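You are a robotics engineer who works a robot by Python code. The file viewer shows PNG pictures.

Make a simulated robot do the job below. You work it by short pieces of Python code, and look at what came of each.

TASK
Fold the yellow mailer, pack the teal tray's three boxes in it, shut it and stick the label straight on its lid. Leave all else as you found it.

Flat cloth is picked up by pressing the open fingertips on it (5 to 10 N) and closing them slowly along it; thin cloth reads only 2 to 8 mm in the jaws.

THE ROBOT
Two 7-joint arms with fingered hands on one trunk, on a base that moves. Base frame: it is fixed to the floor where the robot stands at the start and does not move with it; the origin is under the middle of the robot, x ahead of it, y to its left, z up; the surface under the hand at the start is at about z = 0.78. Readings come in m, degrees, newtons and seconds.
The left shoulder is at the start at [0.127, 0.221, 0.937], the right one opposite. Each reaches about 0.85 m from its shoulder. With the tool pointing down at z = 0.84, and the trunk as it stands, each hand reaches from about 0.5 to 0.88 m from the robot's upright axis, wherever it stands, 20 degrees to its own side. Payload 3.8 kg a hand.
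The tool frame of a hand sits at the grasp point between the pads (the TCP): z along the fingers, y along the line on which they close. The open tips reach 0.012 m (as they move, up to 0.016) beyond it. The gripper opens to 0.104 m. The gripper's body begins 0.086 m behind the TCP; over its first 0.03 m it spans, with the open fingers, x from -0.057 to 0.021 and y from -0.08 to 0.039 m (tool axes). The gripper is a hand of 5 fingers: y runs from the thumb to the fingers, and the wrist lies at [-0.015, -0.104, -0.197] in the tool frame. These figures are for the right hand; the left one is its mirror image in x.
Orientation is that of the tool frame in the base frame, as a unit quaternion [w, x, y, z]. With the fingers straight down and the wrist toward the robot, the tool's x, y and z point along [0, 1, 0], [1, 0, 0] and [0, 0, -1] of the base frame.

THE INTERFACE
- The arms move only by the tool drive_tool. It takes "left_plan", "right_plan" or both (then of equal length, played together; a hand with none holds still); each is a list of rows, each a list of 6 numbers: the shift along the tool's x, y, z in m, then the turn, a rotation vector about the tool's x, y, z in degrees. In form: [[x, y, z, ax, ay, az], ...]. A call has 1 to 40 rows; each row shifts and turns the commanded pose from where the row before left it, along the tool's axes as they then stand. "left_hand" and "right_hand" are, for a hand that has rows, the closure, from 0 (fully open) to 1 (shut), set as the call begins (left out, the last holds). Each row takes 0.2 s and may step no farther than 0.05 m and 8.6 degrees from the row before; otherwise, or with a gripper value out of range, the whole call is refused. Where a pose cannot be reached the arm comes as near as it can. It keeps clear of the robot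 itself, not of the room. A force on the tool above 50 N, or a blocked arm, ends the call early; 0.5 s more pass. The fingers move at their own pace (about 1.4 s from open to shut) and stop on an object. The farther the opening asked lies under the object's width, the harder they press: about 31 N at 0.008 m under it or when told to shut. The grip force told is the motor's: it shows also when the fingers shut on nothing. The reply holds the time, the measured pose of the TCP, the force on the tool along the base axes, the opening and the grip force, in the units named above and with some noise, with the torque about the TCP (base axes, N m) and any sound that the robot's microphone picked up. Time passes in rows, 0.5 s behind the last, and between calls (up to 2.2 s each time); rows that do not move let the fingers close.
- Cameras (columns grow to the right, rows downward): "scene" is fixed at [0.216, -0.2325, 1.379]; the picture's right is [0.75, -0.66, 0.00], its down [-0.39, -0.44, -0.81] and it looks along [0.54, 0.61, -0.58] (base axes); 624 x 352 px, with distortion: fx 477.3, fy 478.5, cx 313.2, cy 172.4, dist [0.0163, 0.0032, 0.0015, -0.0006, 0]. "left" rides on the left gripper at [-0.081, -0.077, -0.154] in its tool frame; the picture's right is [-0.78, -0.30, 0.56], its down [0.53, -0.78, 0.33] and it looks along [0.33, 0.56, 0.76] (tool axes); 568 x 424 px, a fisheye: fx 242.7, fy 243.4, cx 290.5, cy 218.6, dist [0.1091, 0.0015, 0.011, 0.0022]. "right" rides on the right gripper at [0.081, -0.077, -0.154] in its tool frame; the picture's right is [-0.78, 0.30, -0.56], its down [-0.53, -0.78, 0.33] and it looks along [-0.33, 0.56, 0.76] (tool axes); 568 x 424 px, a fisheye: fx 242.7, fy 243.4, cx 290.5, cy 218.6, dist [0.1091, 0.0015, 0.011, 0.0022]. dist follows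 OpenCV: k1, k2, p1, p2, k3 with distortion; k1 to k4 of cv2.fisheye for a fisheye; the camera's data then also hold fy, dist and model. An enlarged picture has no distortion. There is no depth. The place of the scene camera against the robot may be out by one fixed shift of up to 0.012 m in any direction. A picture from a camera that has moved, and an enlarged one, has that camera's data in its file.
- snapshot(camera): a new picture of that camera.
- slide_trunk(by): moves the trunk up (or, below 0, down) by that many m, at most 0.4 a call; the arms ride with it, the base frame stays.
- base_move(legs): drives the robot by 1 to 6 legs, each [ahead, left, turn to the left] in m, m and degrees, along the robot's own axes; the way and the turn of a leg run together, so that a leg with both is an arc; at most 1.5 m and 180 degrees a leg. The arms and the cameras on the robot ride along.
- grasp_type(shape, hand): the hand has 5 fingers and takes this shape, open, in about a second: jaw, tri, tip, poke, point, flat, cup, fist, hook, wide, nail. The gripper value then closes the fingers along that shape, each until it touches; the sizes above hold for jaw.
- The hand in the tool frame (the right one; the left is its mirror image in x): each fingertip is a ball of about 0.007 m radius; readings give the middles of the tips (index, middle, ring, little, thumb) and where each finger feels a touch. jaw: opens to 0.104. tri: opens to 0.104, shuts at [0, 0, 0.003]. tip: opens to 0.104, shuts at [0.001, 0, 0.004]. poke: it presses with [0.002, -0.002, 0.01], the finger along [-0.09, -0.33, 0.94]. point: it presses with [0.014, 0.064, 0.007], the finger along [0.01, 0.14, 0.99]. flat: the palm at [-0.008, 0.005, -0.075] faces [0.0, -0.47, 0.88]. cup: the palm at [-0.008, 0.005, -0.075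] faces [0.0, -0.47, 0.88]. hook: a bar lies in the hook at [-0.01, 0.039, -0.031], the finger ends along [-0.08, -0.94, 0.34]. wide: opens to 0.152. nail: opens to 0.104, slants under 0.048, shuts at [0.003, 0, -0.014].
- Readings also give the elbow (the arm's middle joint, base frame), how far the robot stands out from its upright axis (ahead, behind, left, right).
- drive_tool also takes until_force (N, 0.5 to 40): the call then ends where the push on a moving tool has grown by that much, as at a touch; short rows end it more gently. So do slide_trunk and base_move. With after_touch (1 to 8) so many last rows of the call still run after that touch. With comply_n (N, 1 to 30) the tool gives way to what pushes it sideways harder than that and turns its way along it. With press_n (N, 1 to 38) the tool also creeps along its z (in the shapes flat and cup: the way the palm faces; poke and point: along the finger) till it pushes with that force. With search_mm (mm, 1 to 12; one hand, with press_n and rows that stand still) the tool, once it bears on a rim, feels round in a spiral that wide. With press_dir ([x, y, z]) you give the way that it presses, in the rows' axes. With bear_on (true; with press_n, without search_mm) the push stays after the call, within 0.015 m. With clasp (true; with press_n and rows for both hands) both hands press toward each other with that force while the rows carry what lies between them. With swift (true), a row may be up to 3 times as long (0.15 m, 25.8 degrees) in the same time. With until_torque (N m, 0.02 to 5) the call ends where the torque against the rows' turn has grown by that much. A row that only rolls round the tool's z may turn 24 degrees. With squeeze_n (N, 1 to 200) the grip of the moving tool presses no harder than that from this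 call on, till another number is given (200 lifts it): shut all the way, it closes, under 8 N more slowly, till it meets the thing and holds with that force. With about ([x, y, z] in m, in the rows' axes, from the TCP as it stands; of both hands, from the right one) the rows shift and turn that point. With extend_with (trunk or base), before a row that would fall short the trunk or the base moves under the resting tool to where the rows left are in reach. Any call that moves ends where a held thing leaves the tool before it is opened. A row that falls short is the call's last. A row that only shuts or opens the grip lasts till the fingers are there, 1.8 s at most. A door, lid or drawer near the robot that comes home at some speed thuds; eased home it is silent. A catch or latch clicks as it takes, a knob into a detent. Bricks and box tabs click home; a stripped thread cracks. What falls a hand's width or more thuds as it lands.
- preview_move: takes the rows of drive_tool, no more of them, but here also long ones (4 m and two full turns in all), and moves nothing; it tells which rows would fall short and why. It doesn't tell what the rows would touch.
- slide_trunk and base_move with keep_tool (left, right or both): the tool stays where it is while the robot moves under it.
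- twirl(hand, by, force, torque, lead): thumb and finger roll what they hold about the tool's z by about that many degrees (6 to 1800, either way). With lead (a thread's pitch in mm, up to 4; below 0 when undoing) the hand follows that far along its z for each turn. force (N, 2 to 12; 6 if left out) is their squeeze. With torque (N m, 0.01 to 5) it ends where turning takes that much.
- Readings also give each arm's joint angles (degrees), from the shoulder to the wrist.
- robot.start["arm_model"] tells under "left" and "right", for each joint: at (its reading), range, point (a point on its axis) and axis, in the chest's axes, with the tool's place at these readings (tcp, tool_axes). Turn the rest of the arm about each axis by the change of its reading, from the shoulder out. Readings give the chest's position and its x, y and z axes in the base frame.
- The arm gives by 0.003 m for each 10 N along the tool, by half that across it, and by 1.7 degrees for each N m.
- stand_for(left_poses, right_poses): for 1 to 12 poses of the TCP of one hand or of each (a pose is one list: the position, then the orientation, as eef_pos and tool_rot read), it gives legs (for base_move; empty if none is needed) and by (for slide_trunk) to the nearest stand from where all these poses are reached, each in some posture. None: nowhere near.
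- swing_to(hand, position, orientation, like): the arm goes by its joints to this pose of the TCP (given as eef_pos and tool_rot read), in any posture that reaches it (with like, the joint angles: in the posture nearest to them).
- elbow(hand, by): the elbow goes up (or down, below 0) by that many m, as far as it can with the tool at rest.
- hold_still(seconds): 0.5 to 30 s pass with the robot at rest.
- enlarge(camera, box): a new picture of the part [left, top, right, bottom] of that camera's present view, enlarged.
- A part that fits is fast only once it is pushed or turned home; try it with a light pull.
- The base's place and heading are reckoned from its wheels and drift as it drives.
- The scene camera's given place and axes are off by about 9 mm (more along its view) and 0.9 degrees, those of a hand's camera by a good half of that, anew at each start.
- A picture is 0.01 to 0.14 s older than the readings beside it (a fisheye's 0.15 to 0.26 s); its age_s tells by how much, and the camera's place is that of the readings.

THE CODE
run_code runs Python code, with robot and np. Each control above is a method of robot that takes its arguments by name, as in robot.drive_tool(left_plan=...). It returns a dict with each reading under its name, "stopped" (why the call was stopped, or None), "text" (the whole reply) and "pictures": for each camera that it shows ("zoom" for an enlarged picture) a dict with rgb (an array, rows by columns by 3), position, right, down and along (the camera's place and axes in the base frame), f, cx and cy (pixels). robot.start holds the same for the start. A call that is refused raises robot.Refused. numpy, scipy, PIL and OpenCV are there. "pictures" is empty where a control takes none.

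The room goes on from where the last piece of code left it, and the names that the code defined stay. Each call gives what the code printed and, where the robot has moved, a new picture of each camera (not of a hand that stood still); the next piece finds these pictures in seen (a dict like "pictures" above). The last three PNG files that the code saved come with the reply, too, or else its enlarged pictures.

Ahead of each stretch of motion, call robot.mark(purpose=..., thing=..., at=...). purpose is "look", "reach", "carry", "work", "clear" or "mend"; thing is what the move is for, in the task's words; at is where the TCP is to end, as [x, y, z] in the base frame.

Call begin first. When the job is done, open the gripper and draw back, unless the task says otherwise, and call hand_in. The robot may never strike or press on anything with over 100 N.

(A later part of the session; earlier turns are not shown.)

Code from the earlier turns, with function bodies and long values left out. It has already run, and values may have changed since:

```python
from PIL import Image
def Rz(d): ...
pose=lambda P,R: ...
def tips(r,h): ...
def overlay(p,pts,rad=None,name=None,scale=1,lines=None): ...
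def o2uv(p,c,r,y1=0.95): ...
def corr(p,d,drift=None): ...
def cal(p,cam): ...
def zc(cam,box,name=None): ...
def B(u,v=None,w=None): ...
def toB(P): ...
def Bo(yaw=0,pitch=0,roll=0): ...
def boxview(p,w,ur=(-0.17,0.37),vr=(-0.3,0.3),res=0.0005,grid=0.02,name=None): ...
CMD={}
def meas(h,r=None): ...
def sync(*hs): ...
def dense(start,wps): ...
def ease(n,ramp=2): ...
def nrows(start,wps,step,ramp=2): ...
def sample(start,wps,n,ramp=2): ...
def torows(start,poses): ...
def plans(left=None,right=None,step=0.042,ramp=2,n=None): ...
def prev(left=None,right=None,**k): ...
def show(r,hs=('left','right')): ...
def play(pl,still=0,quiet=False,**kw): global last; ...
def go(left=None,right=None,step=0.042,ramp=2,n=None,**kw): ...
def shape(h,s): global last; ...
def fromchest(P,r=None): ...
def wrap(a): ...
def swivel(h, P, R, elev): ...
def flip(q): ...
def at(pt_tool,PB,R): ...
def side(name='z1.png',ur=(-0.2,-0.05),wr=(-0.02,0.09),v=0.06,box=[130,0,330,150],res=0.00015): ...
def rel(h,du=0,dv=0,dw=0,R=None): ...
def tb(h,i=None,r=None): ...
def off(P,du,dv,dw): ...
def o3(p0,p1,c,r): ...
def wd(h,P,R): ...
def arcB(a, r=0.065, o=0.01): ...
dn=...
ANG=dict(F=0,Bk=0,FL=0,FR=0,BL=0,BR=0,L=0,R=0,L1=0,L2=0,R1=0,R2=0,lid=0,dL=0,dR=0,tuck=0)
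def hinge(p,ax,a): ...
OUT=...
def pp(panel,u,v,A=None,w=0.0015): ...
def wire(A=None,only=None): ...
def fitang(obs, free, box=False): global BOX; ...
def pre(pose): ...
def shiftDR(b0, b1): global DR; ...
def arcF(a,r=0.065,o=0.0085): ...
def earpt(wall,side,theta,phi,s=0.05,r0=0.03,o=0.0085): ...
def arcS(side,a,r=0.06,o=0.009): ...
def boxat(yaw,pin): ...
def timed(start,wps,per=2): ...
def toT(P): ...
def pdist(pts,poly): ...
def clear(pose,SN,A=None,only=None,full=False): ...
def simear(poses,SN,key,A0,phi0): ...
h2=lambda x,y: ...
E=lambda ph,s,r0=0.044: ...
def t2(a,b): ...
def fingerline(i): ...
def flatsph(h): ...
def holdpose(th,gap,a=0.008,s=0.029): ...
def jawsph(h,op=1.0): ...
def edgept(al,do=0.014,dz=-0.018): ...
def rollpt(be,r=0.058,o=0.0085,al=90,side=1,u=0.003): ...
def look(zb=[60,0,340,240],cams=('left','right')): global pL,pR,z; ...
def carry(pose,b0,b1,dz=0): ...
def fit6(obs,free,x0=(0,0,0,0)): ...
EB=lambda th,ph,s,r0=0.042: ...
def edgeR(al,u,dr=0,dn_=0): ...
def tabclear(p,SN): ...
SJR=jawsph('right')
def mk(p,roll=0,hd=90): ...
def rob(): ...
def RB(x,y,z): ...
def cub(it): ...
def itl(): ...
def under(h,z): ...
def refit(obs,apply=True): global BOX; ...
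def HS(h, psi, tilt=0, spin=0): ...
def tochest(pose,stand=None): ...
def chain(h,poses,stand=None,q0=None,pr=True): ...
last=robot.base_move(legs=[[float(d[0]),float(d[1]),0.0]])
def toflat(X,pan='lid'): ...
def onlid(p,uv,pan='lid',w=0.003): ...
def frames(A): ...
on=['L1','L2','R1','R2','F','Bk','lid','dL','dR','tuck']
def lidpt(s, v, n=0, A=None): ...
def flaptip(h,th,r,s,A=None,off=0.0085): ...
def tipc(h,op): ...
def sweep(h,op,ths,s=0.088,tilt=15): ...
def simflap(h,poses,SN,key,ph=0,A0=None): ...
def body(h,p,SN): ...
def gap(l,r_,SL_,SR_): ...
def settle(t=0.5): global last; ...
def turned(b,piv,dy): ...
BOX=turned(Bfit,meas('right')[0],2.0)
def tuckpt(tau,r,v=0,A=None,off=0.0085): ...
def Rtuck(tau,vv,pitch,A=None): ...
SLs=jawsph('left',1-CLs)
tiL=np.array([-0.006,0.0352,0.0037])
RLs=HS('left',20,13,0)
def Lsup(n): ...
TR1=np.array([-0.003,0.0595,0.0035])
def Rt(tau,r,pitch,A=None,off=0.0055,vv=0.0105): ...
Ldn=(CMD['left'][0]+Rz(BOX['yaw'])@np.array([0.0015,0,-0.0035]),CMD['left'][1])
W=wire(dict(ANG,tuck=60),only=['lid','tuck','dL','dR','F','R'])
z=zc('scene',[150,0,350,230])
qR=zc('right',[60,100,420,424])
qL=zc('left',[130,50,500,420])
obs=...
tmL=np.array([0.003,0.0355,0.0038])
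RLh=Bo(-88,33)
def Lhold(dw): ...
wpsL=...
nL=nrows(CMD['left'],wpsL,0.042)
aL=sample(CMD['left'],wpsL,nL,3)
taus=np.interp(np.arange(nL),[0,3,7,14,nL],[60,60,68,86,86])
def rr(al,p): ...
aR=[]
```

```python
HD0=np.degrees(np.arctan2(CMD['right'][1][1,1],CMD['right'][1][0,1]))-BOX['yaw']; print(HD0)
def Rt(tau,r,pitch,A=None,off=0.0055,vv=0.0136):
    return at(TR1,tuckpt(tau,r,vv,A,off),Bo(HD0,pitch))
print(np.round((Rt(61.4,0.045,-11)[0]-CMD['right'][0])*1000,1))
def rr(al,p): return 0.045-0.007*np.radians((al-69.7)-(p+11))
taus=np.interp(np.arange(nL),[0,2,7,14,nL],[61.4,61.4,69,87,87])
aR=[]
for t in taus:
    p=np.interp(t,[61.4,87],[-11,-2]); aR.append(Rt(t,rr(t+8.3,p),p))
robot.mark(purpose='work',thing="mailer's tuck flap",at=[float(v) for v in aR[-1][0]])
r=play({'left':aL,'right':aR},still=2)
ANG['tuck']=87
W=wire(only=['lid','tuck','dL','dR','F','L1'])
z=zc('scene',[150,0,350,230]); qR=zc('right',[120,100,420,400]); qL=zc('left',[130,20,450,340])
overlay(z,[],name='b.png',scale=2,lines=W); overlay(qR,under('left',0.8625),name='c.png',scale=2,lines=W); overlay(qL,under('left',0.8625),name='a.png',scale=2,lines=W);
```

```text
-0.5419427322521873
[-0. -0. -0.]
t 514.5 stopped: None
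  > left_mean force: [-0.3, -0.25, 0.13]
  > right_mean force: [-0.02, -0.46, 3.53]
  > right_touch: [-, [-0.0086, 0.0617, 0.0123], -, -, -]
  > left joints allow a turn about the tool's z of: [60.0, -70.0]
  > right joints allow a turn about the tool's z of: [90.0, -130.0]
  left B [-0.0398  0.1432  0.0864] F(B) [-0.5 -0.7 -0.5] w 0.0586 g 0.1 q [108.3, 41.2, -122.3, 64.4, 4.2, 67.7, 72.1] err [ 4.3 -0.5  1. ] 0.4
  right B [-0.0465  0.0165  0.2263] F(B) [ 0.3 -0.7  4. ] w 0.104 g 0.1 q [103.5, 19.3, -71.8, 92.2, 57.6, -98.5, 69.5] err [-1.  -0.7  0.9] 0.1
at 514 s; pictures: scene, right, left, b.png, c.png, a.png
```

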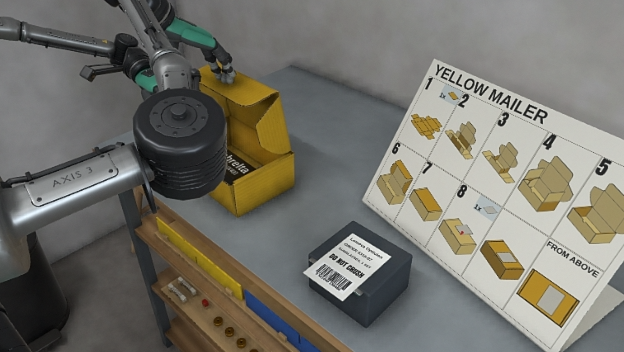

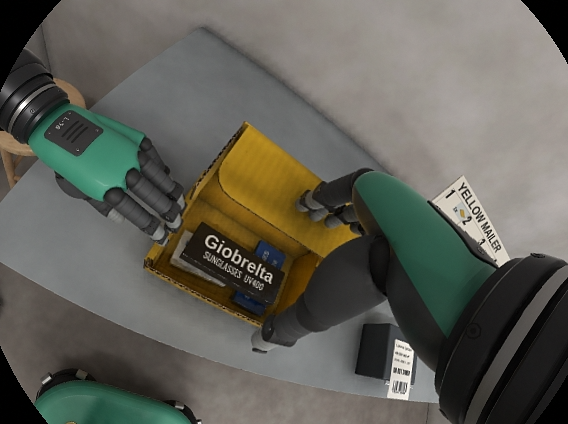

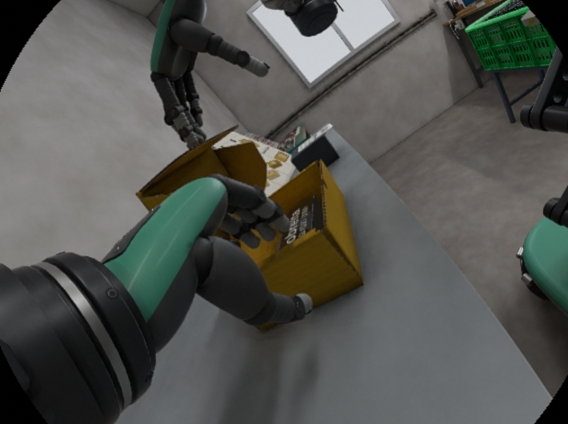

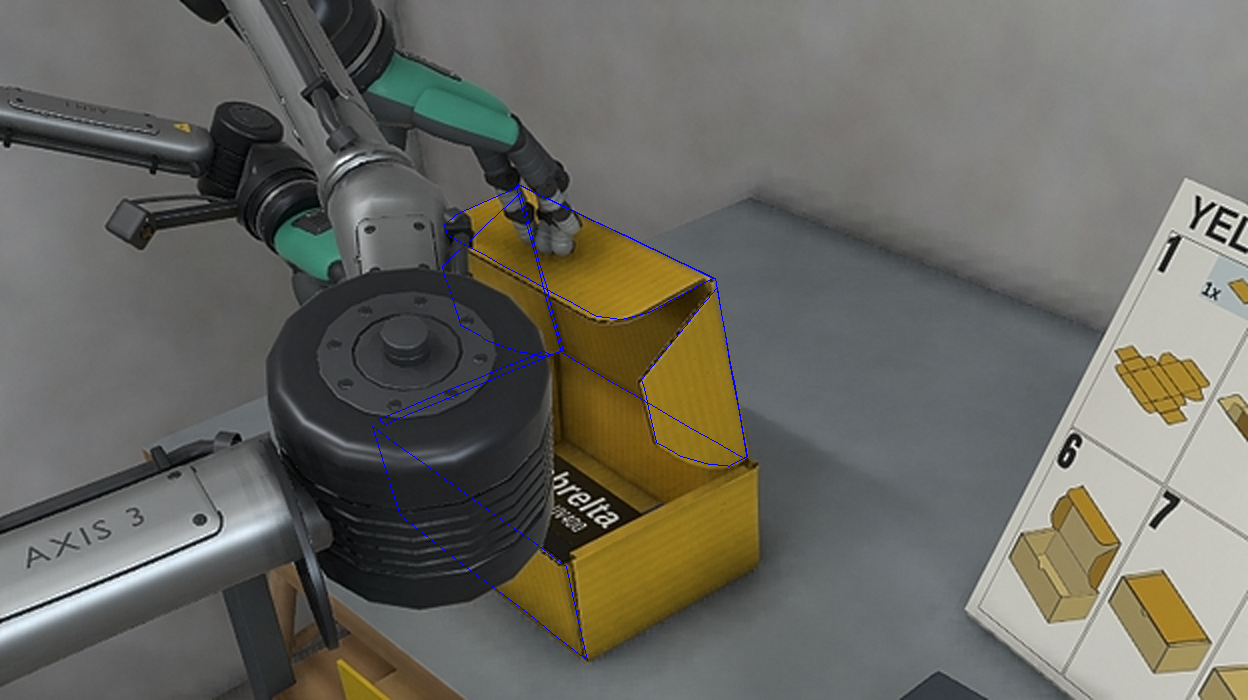

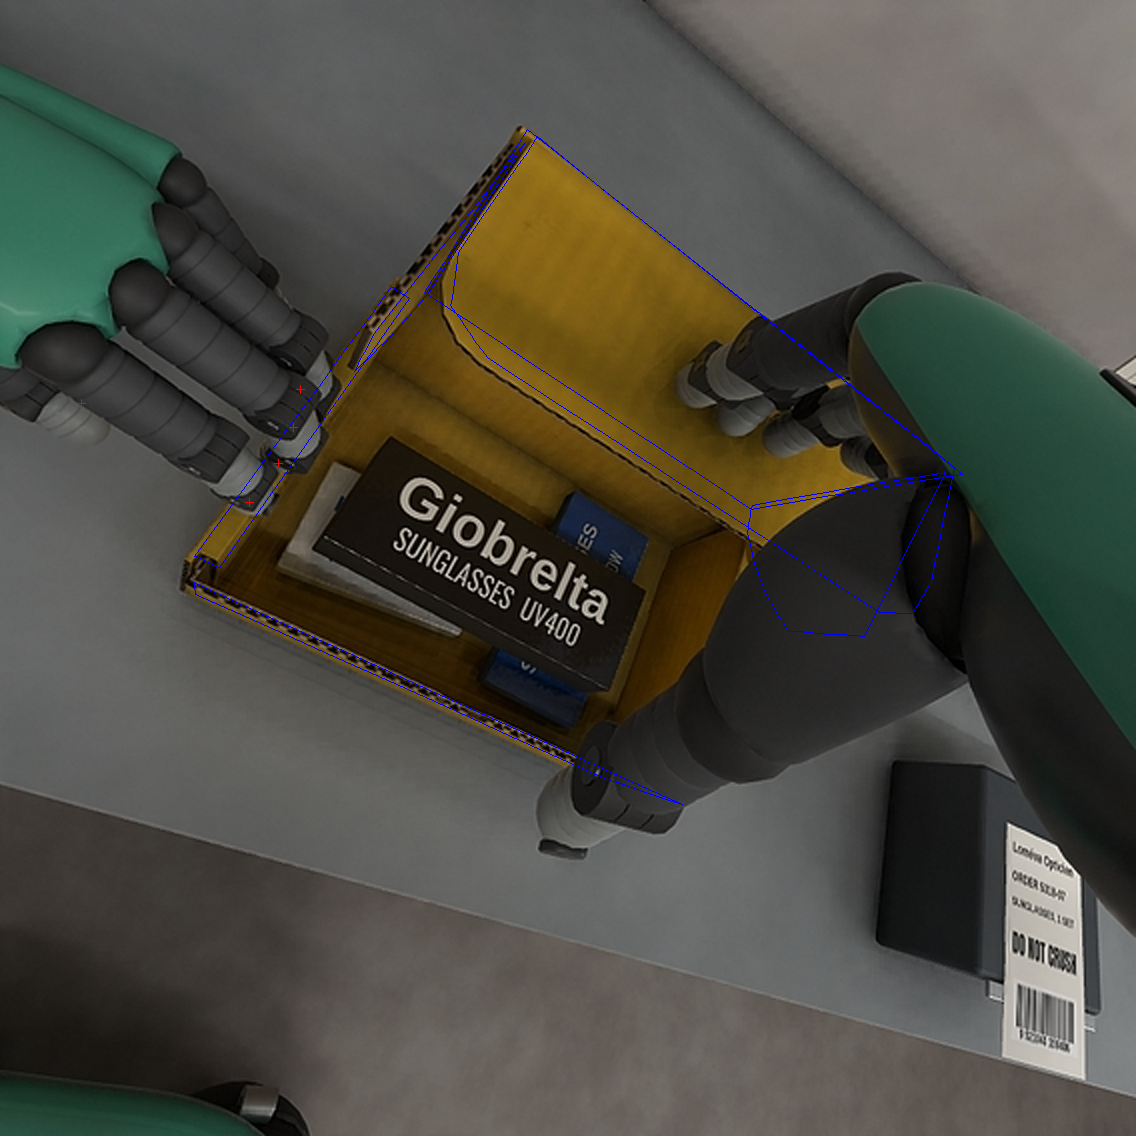

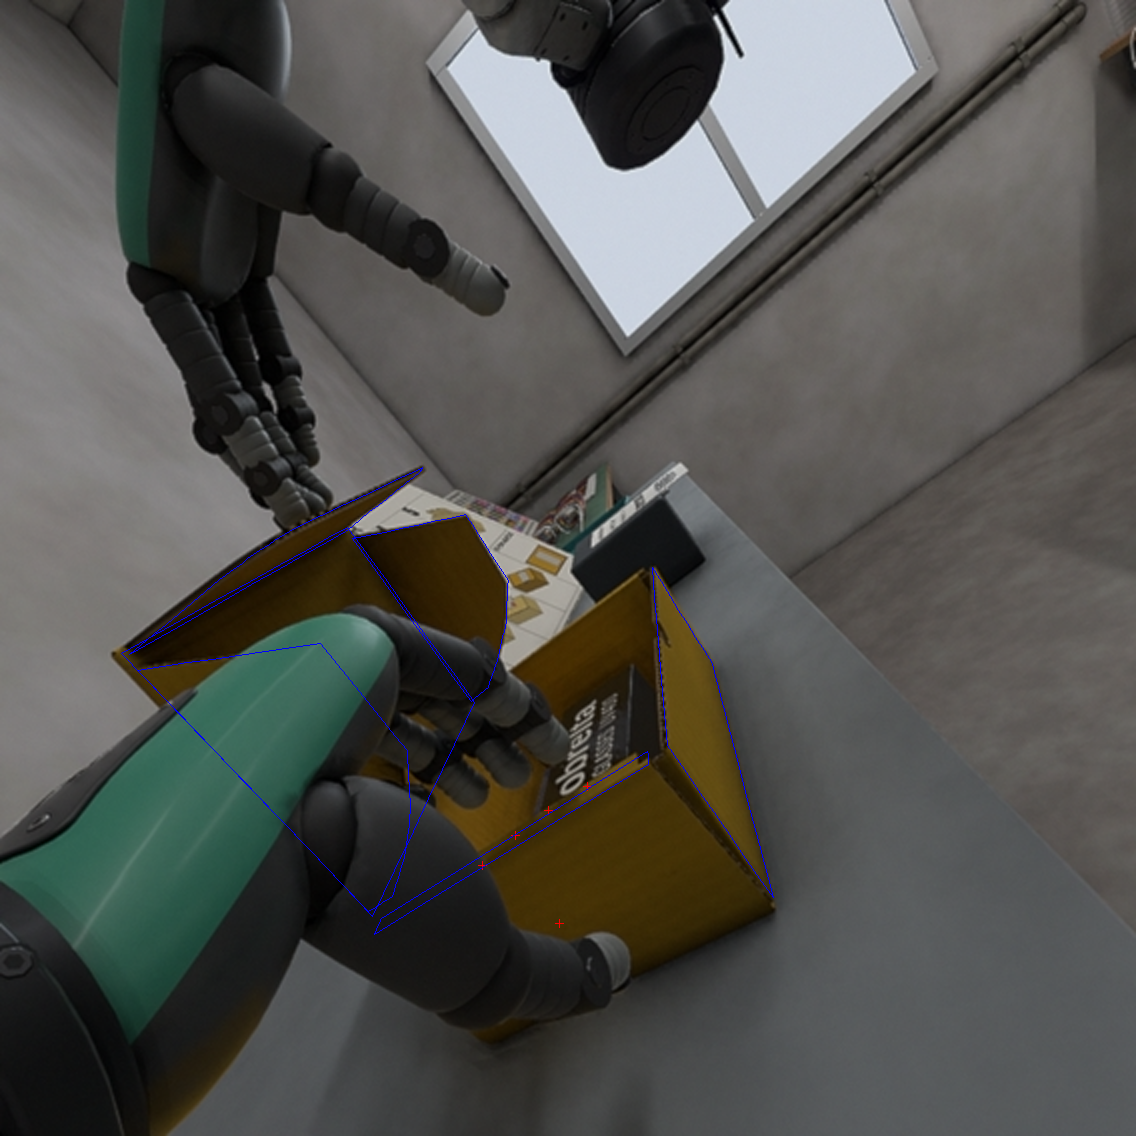

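```python
print(tb('left'))
sync('left')
T=tb('left'); dv=0.1135-T[:2,1].mean(); dw=0.0825+0.007-T[:2,2].min(); print(dv,dw)
tgt=rel('left',-0.002,dv,dw-0.0005)
robot.mark(purpose='work',thing='yellow mailer (hold it down by its left wall)',at=[float(v) for v in tgt[0]])
r=go(left=[tgt],n=2)
r=play({'left':[]},still=5,press_n=15,press_dir=dn('left'),bear_on=True)
print(tb('left'))
W=wire(only=['lid','tuck','dL','dR','F','L1'])
qR=zc('right',[120,100,420,400]); qL=zc('left',[230,150,390,330])
overlay(qR,[],name='c.png',scale=2,lines=W); overlay(qL,[],name='a.png',scale=2,lines=W);
```

```text
[[-0.0449  0.1108  0.1024]
 [-0.0271  0.1109  0.1029]
 [-0.0118  0.1138  0.106 ]
 [ 0.0033  0.1201  0.1155]
 [-0.0406  0.1727  0.0644]]
0.0026428260990675745 -0.012945589756970924
t 515.2 stopped: None
  > right_touch: [-, [-0.0088, 0.0622, 0.0119], -, -, -]
  > left joints allow a turn about the tool's z of: [60.0, -70.0]
  left B [-0.0431  0.1459  0.0747] F(B) [-0.  -0.2  0.4] w 0.0586 g 0.1 q [106.8, 41.3, -122.1, 63.8, 4.1, 67.8, 70.9] err [-1.3 -0.   1.7] 0.1
t 516.7 stopped: None
  > left_mean force: [-1.28, 2.4, 10.4]
  > left_touch: [[-0.0065, 0.0364, 0.0098], [0.0076, 0.0378, 0.0111], -, -, -]
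  > right_mean force: [-0.15, -0.37, 3.33]
  > right_touch: [-, [-0.0083, 0.0621, 0.0107], -, -, -]
  > left joints allow a turn about the tool's z of: [60.0, -70.0]
  left B [-0.0424  0.1461  0.0701] F(B) [-2.7  2.4 14.7] w 0.0586 g 0.2 q [104.8, 40.8, -121.1, 62.0, 5.0, 69.0, 69.3] err [0. 0. 0.] 0.0
[[-0.0479  0.1138  0.0881]
 [-0.0306  0.1132  0.0888]
 [-0.0145  0.1171  0.0906]
 [ 0.0005  0.1236  0.1   ]
 [-0.0429  0.175   0.0474]]
at 517 s; pictures: scene, left, c.png, a.png
```

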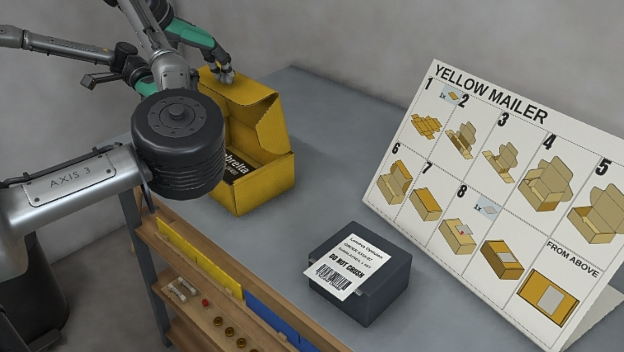

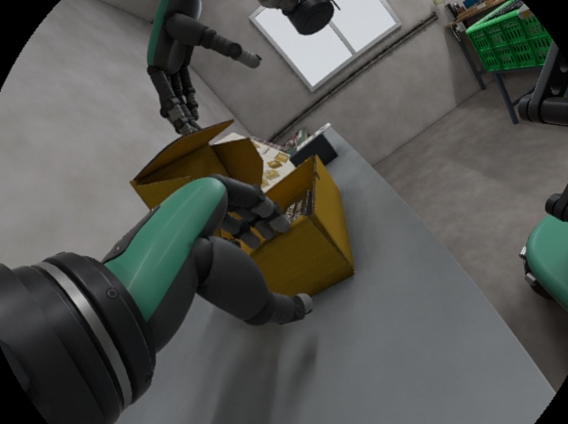

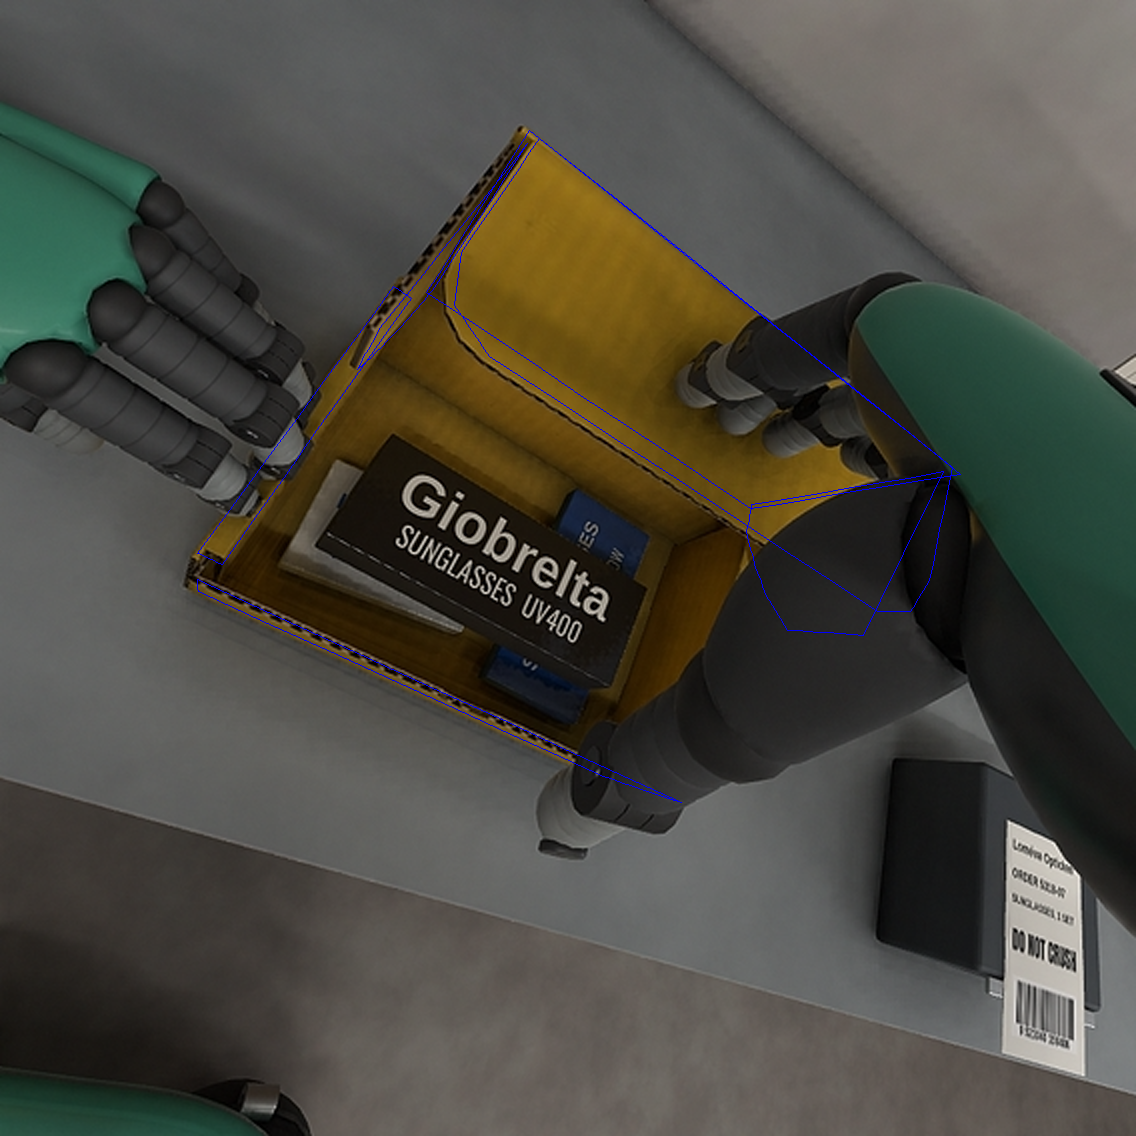

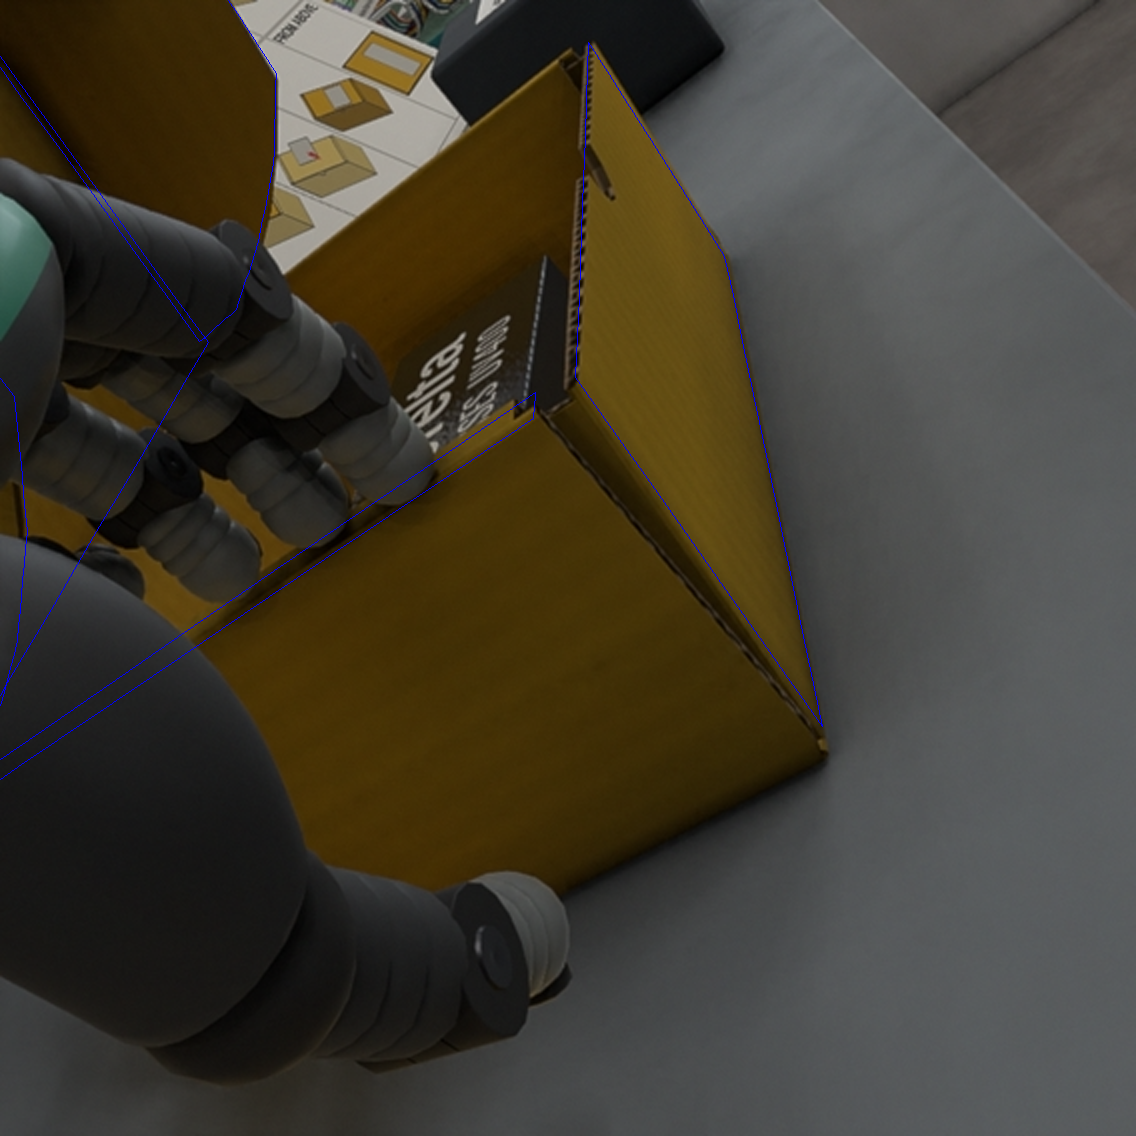

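```python
def Rclose(phi,tau,p,Bk=None,dr=0):
    A=dict(ANG); A['Bk']=Bk or ANG['Bk']; A['lid']=180-phi-A['Bk']
    return Rt(tau,rr(90-phi+tau,p)+dr,p,A)
phi0=180-ANG['Bk']-ANG['lid']; print(phi0,np.round((Rclose(phi0,87,-2)[0]-CMD['right'][0])*1000,1))
PH=[phi0,60,45,32]; TA=[87,95,101,106]; PI=[-2,15,27,37]
def Rph(ph): return Rclose(ph,np.interp(ph,PH[::-1],TA[::-1]),np.interp(ph,PH[::-1],PI[::-1]))
aR=[Rph(p) for p in (80.5,78,74.5,70.5,66.5,63,60.5,59)]
allR=aR+[Rph(p) for p in (55,50,45,40,35,32,28,24,20)]
print(robot.preview_move(right_plan=torows(CMD['right'],allR))['text'][:200])
print([gap(meas('left'),p,SLs,SJR) for p in allR[::3]],[wd('right',*p) for p in allR[::3]])
robot.mark(purpose='work',thing="mailer's lid",at=[float(v) for v in allR[-1][0]])
r=play({'right':aR},still=2); show(r,('left',))
ANG.update(lid=180-59-ANG['Bk'],tuck=95.4)
W=wire(only=['lid','tuck','dL','dR','F'])
z=zc('scene',[190,80,320,210]); qR=zc('right',[120,100,420,400]); qL=zc('left',[130,80,390,330])
overlay(z,[],name='b.png',scale=2,lines=W); overlay(qR,[],name='c.png',scale=2,lines=W); overlay(qL,[],name='a.png',scale=2,lines=W);
```

```text
81.69058602978322 [0. 0. 0.]
every row is in reach
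right fingertips at the last pose, as now bent (base frame): [[0.579, 0.497, 0.87], [0.581, 0.48, 0.87], [0.578, 0.464, 0.873], [0.565, 0.448, 0.886], [0.485, 0.49, 0.801]]
[0.126, 0.114, 0.104, 0.095, 0.083, 0.08] [0.471, 0.424, 0.387, 0.361, 0.354, 0.362]
t 519.5 stopped: None
  > left_mean force: [-0.97, -0.04, 14.49]
  > left_touch: [[-0.0058, 0.0337, 0.0088], [0.0101, 0.0359, 0.0119], -, -, -]
  > right_mean force: [-1.51, 0.08, 3.71]
  > right_touch: [-, [-0.0076, 0.0618, 0.012], -, -, -]
  > right joints allow a turn about the tool's z of: [90.0, -240.0]
  right B [-0.0942  0.0162  0.1689] F(B) [-2.1  0.6  4.5] w 0.104 g 0.2 q [99.6, 25.7, -82.8, 117.3, 36.9, -98.5, 88.3] err [-5.1 -1.   1.9] 0.3
t 519.5 stopped: None
  > left_mean force: [-0.97, -0.04, 14.49]
  > left_touch: [[-0.0058, 0.0337, 0.0088], [0.0101, 0.0359, 0.0119], -, -, -]
  > right_mean force: [-1.51, 0.08, 3.71]
  > right_touch: [-, [-0.0076, 0.0618, 0.012], -, -, -]
  > right joints allow a turn about the tool's z of: [90.0, -240.0]
  left B [-0.0429  0.1459  0.0706] F(B) [-1.1 -0.4 14.9] w 0.0578 g 0.0 q [105.7, 41.3, -121.0, 62.9, 4.9, 68.9, 69.7] err [-0.5 -0.2  0.5] 0.4
at 519 s; pictures: scene, right, b.png, c.png, a.png
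```

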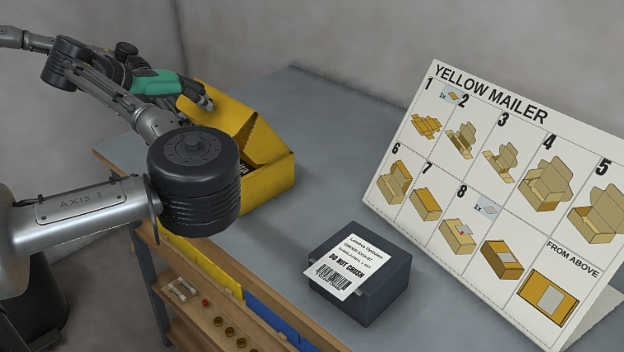

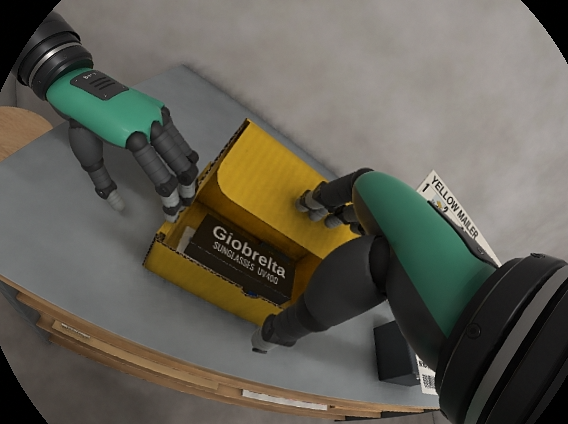

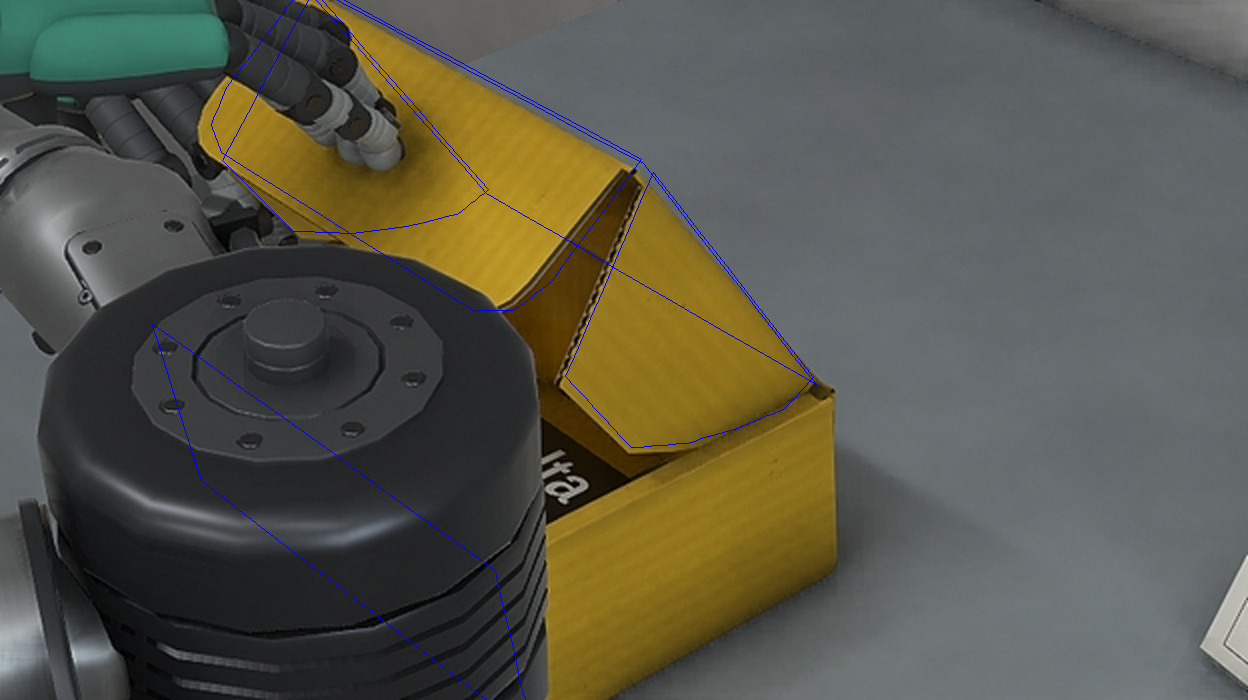

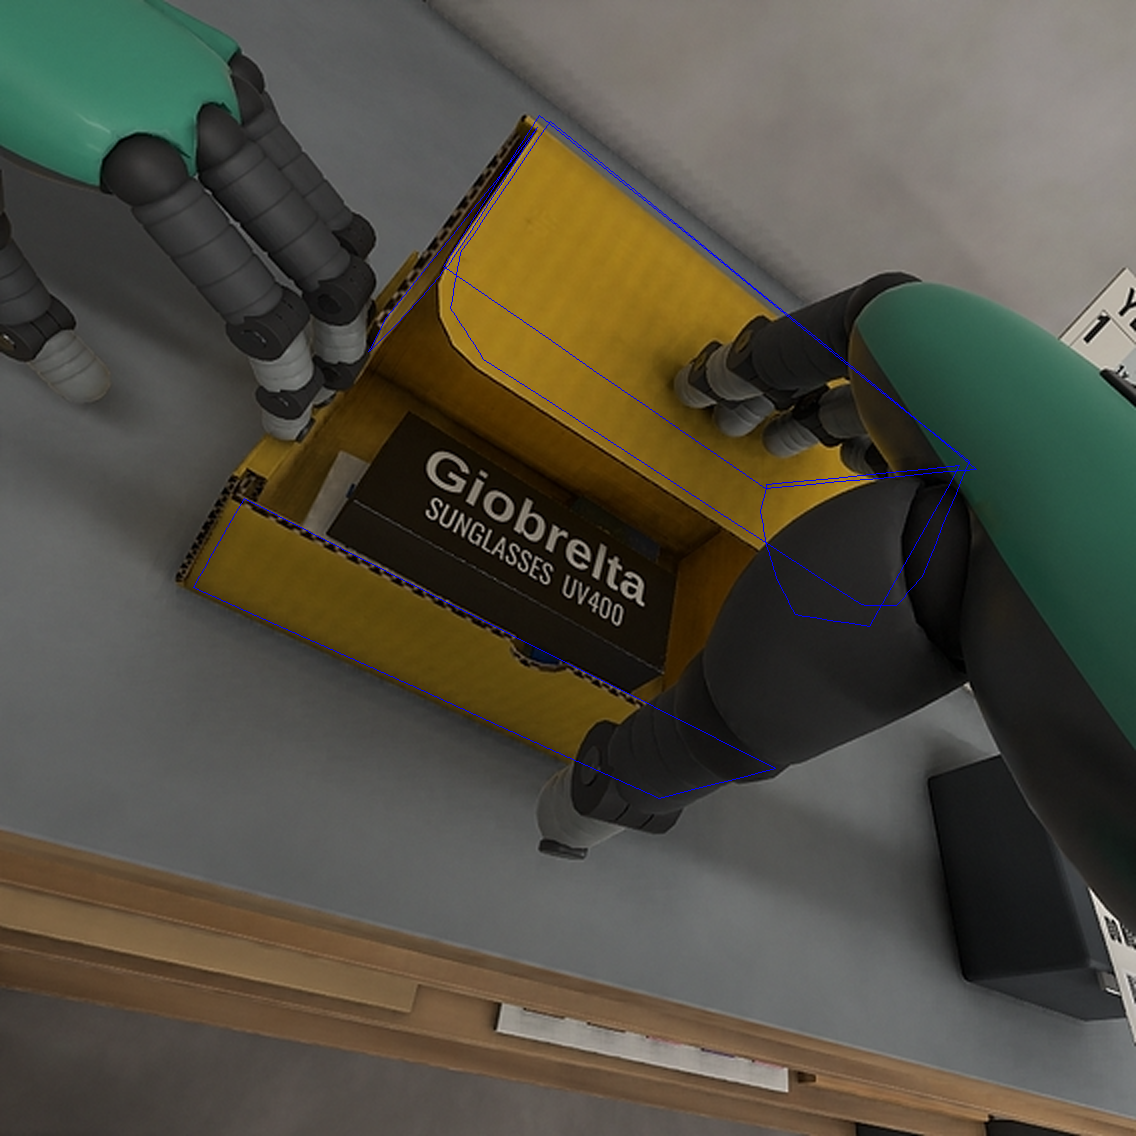

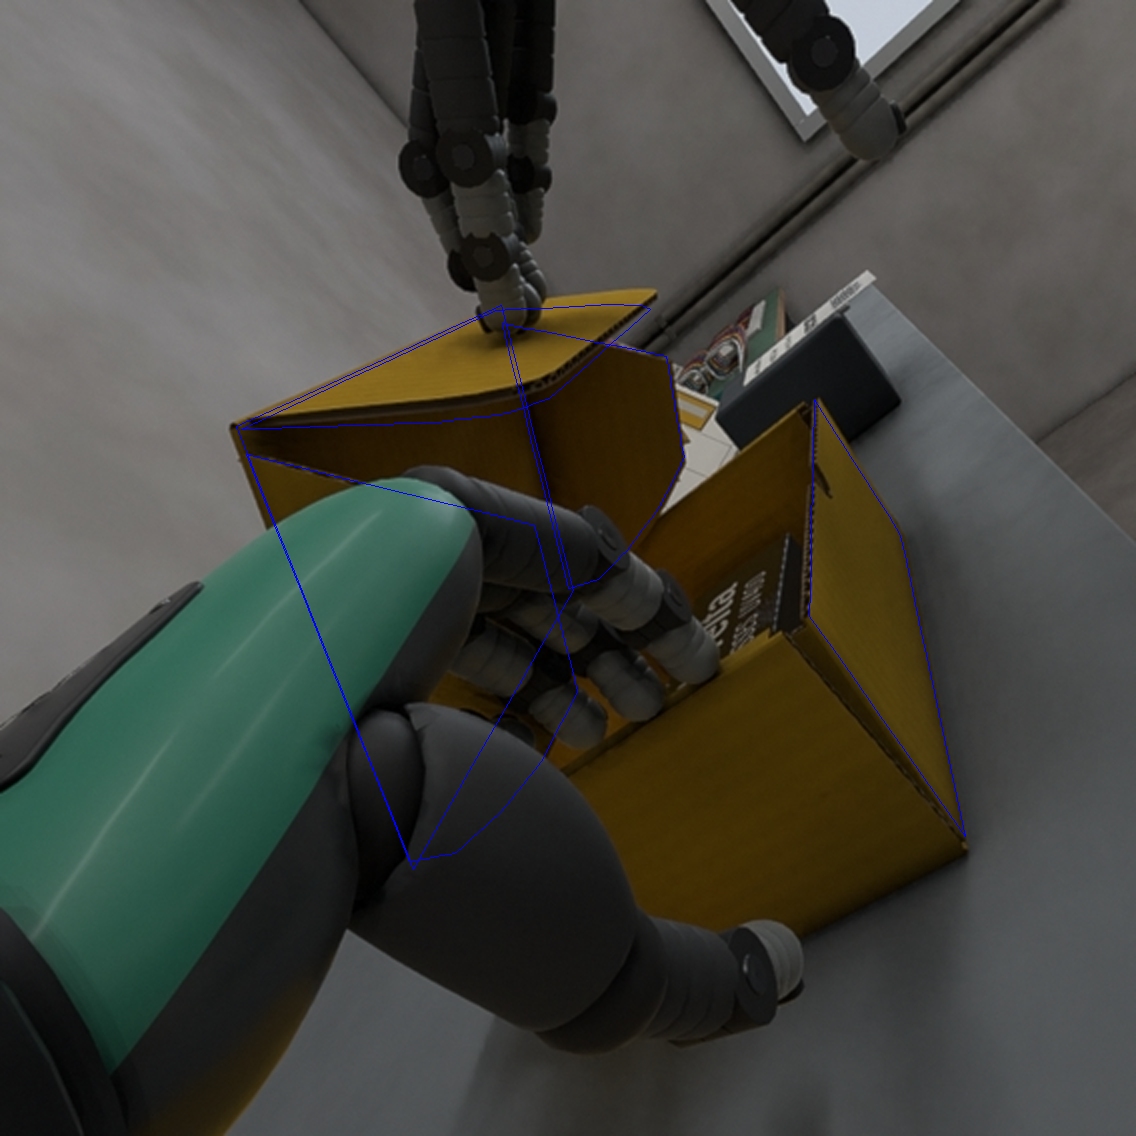

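```python
import inspect
def snap(cam): return cal(robot.snapshot(camera=cam)['pictures'][cam],cam)
S=snap('scene'); PL=snap('left'); PR=snap('right')
ln=wire(only=['lid','dL','dR','tuck'])
a=overlay(S,[],scale=2,lines=ln); b=overlay(PL,[],scale=2,lines=ln); c=overlay(PR,[],scale=2,lines=ln)
Image.fromarray(a).save('a.png');Image.fromarray(b).save('b.png');Image.fromarray(c).save('c.png')
print(last['text'])
```

```text
time: 519.5
left_eef_pos: [0.5997, 0.6209, 0.8506]
left_tool_rot: [0.297, 0.955, 0.017, 0.013]
left_ft_force: [-1.1, -0.4, 14.9]
left_mean force: [-0.97, -0.04, 14.49]
left_still pressing with: 15
left_wrist_torque: [-0.48, -0.19, -0.09]
left_gripper_width: 0.0578
left_grasp_force: 0.0
left_shape: jaw
left_fingertips: [[-0.0059, 0.0358, 0.0037], [0.013, 0.0361, 0.0046], [0.0272, 0.036, 0.0001], [0.0414, 0.0347, -0.0099], [0.0001, -0.0367, 0.0025]]
left_touch: [[-0.0058, 0.0337, 0.0088], [0.0101, 0.0359, 0.0119], -, -, -]
left_joint angles: [105.7, 41.3, -121.0, 62.9, 4.9, 68.9, 69.7]
left_elbow: [0.3062, 0.8608, 1.0793]
right_eef_pos: [0.5499, 0.4906, 0.9489]
right_tool_rot: [0.099, 0.699, 0.702, 0.099]
right_ft_force: [-2.1, 0.6, 4.5]
right_mean force: [-1.51, 0.08, 3.71]
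right_wrist_torque: [-0.04, -0.23, 0.04]
right_gripper_width: 0.104
right_grasp_force: 0.2
right_shape: jaw
right_fingertips: [[0.0061, 0.0579, 0.0034], [-0.0111, 0.0588, 0.0042], [-0.027, 0.0588, 0.0], [-0.0436, 0.0555, -0.0182], [-0.0001, -0.0586, 0.0014]]
right_touch: [-, [-0.0076, 0.0618, 0.012], -, -, -]
right_joint angles: [99.6, 25.7, -82.8, 117.3, 36.9, -98.5, 88.3]
right_elbow: [0.4018, 0.1477, 1.0704]
right joints allow a turn about the tool's z of: [90.0, -240.0]
trunk travel left (down, up): [-0.168, 0.288]
robot x, y, heading: [0.0304, 0.4367, 4.6]
stands out: [0.651, 0.38, 0.466, 0.374]
chest position: [0.0603, 0.4423, 1.0919]
chest axes: [[0.9736, 0.078, -0.2147], [-0.0799, 0.9968, 0.0], [0.214, 0.0171, 0.9767]]
at 519 s; pictures: a.png, b.png, c.png
```

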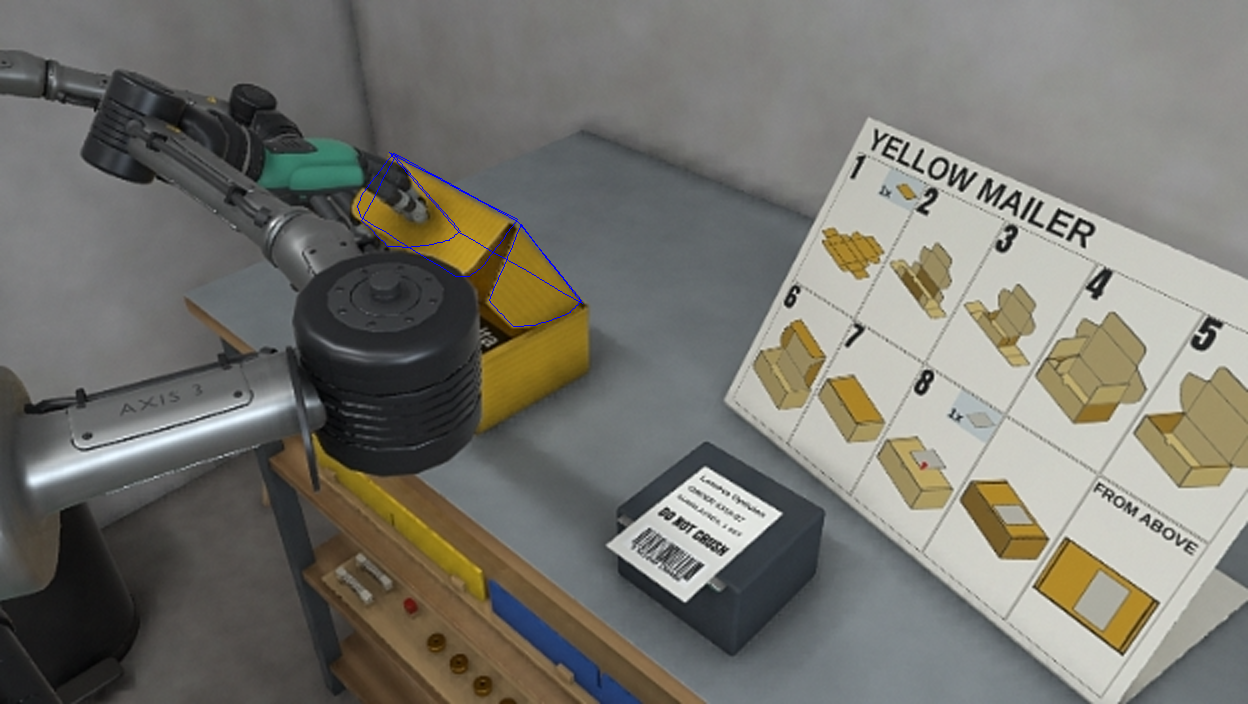

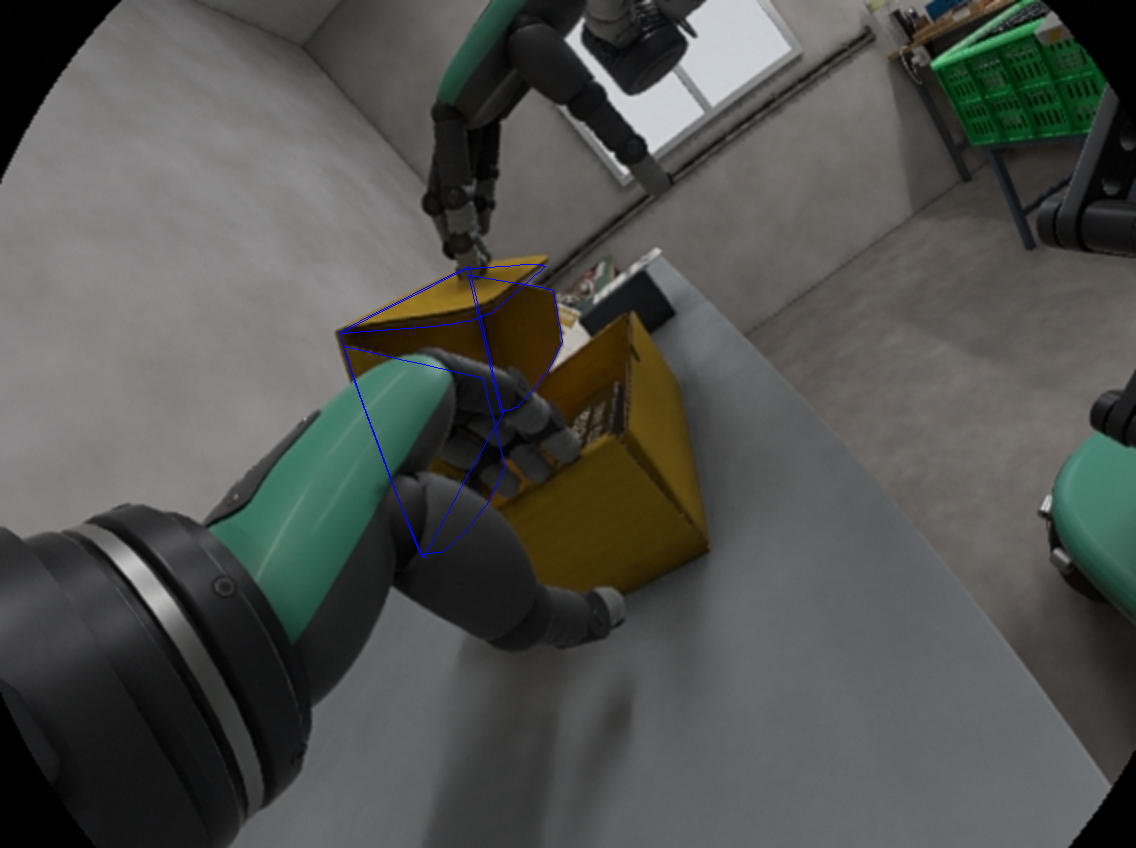

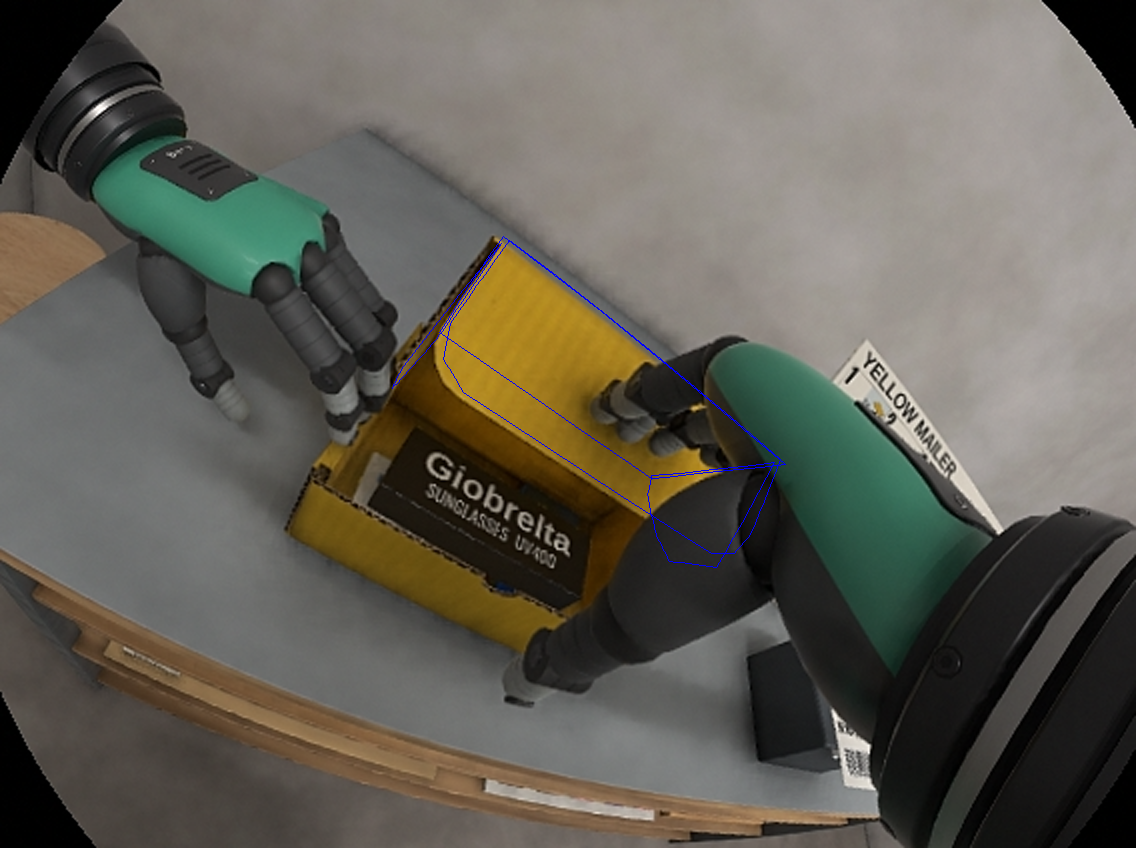

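```python
z1=zc('right',[150,110,290,260],'a.png')
z2=zc('scene',[215,95,310,190],'b.png')
z3=zc('left',[150,110,370,300],'c.png')
```

```text
at 519 s; pictures: a.png, b.png, c.png
```

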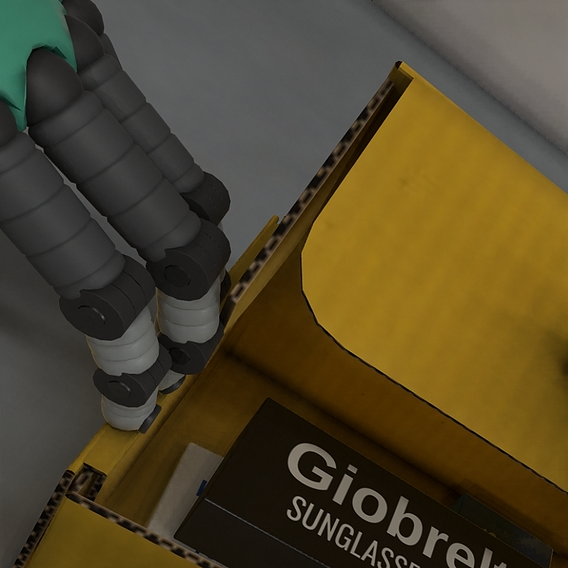

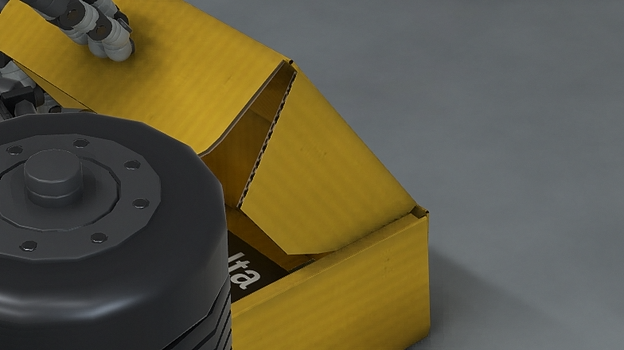

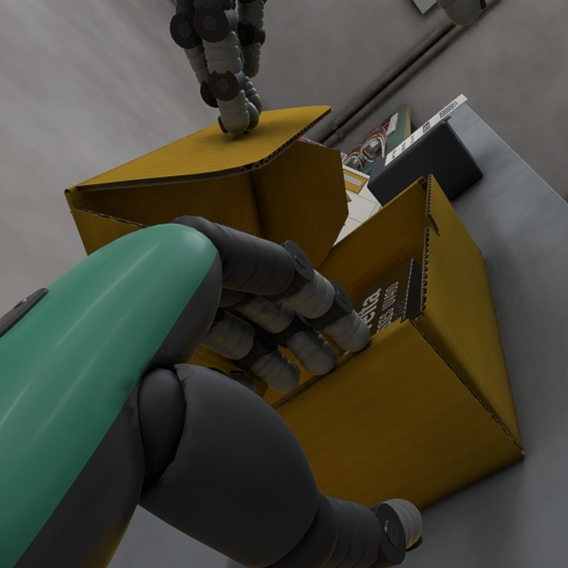

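```python
print(CMD['right'][0], meas('right')[0]); print(np.round(CMD['right'][1],3)); print(np.round(meas('right')[1],3))
print(OUT['dL'],OUT['tuck'],OUT['lid']); print(TR1,HD0)
print(toB(z1['position']))
```

```text
[0.555  0.4917 0.947 ] [0.5499 0.4906 0.9489]
[[-0.002  0.962  0.272]
 [ 1.     0.002  0.001]
 [ 0.     0.272 -0.962]]
[[-0.004  0.961  0.277]
 [ 1.     0.004  0.001]
 [-0.001  0.277 -0.961]]
[(153, 102.5), (156, 119), (171, 138), (189, 156), (211, 172), (258, 172), (282.7, 102.5)] [(290, -99), (340, -99), (355, -93), (362, -78), (362, 78), (355, 93), (340, 99), (290, 99)] [(151, -102.5), (290, -102.5), (290, 102.5), (151, 102.5)]
[-0.003   0.0595  0.0035] -0.5419427322521873
[-0.2107  0.098   0.2932]
at 519 s; pictures: none, as the robot has not moved
```

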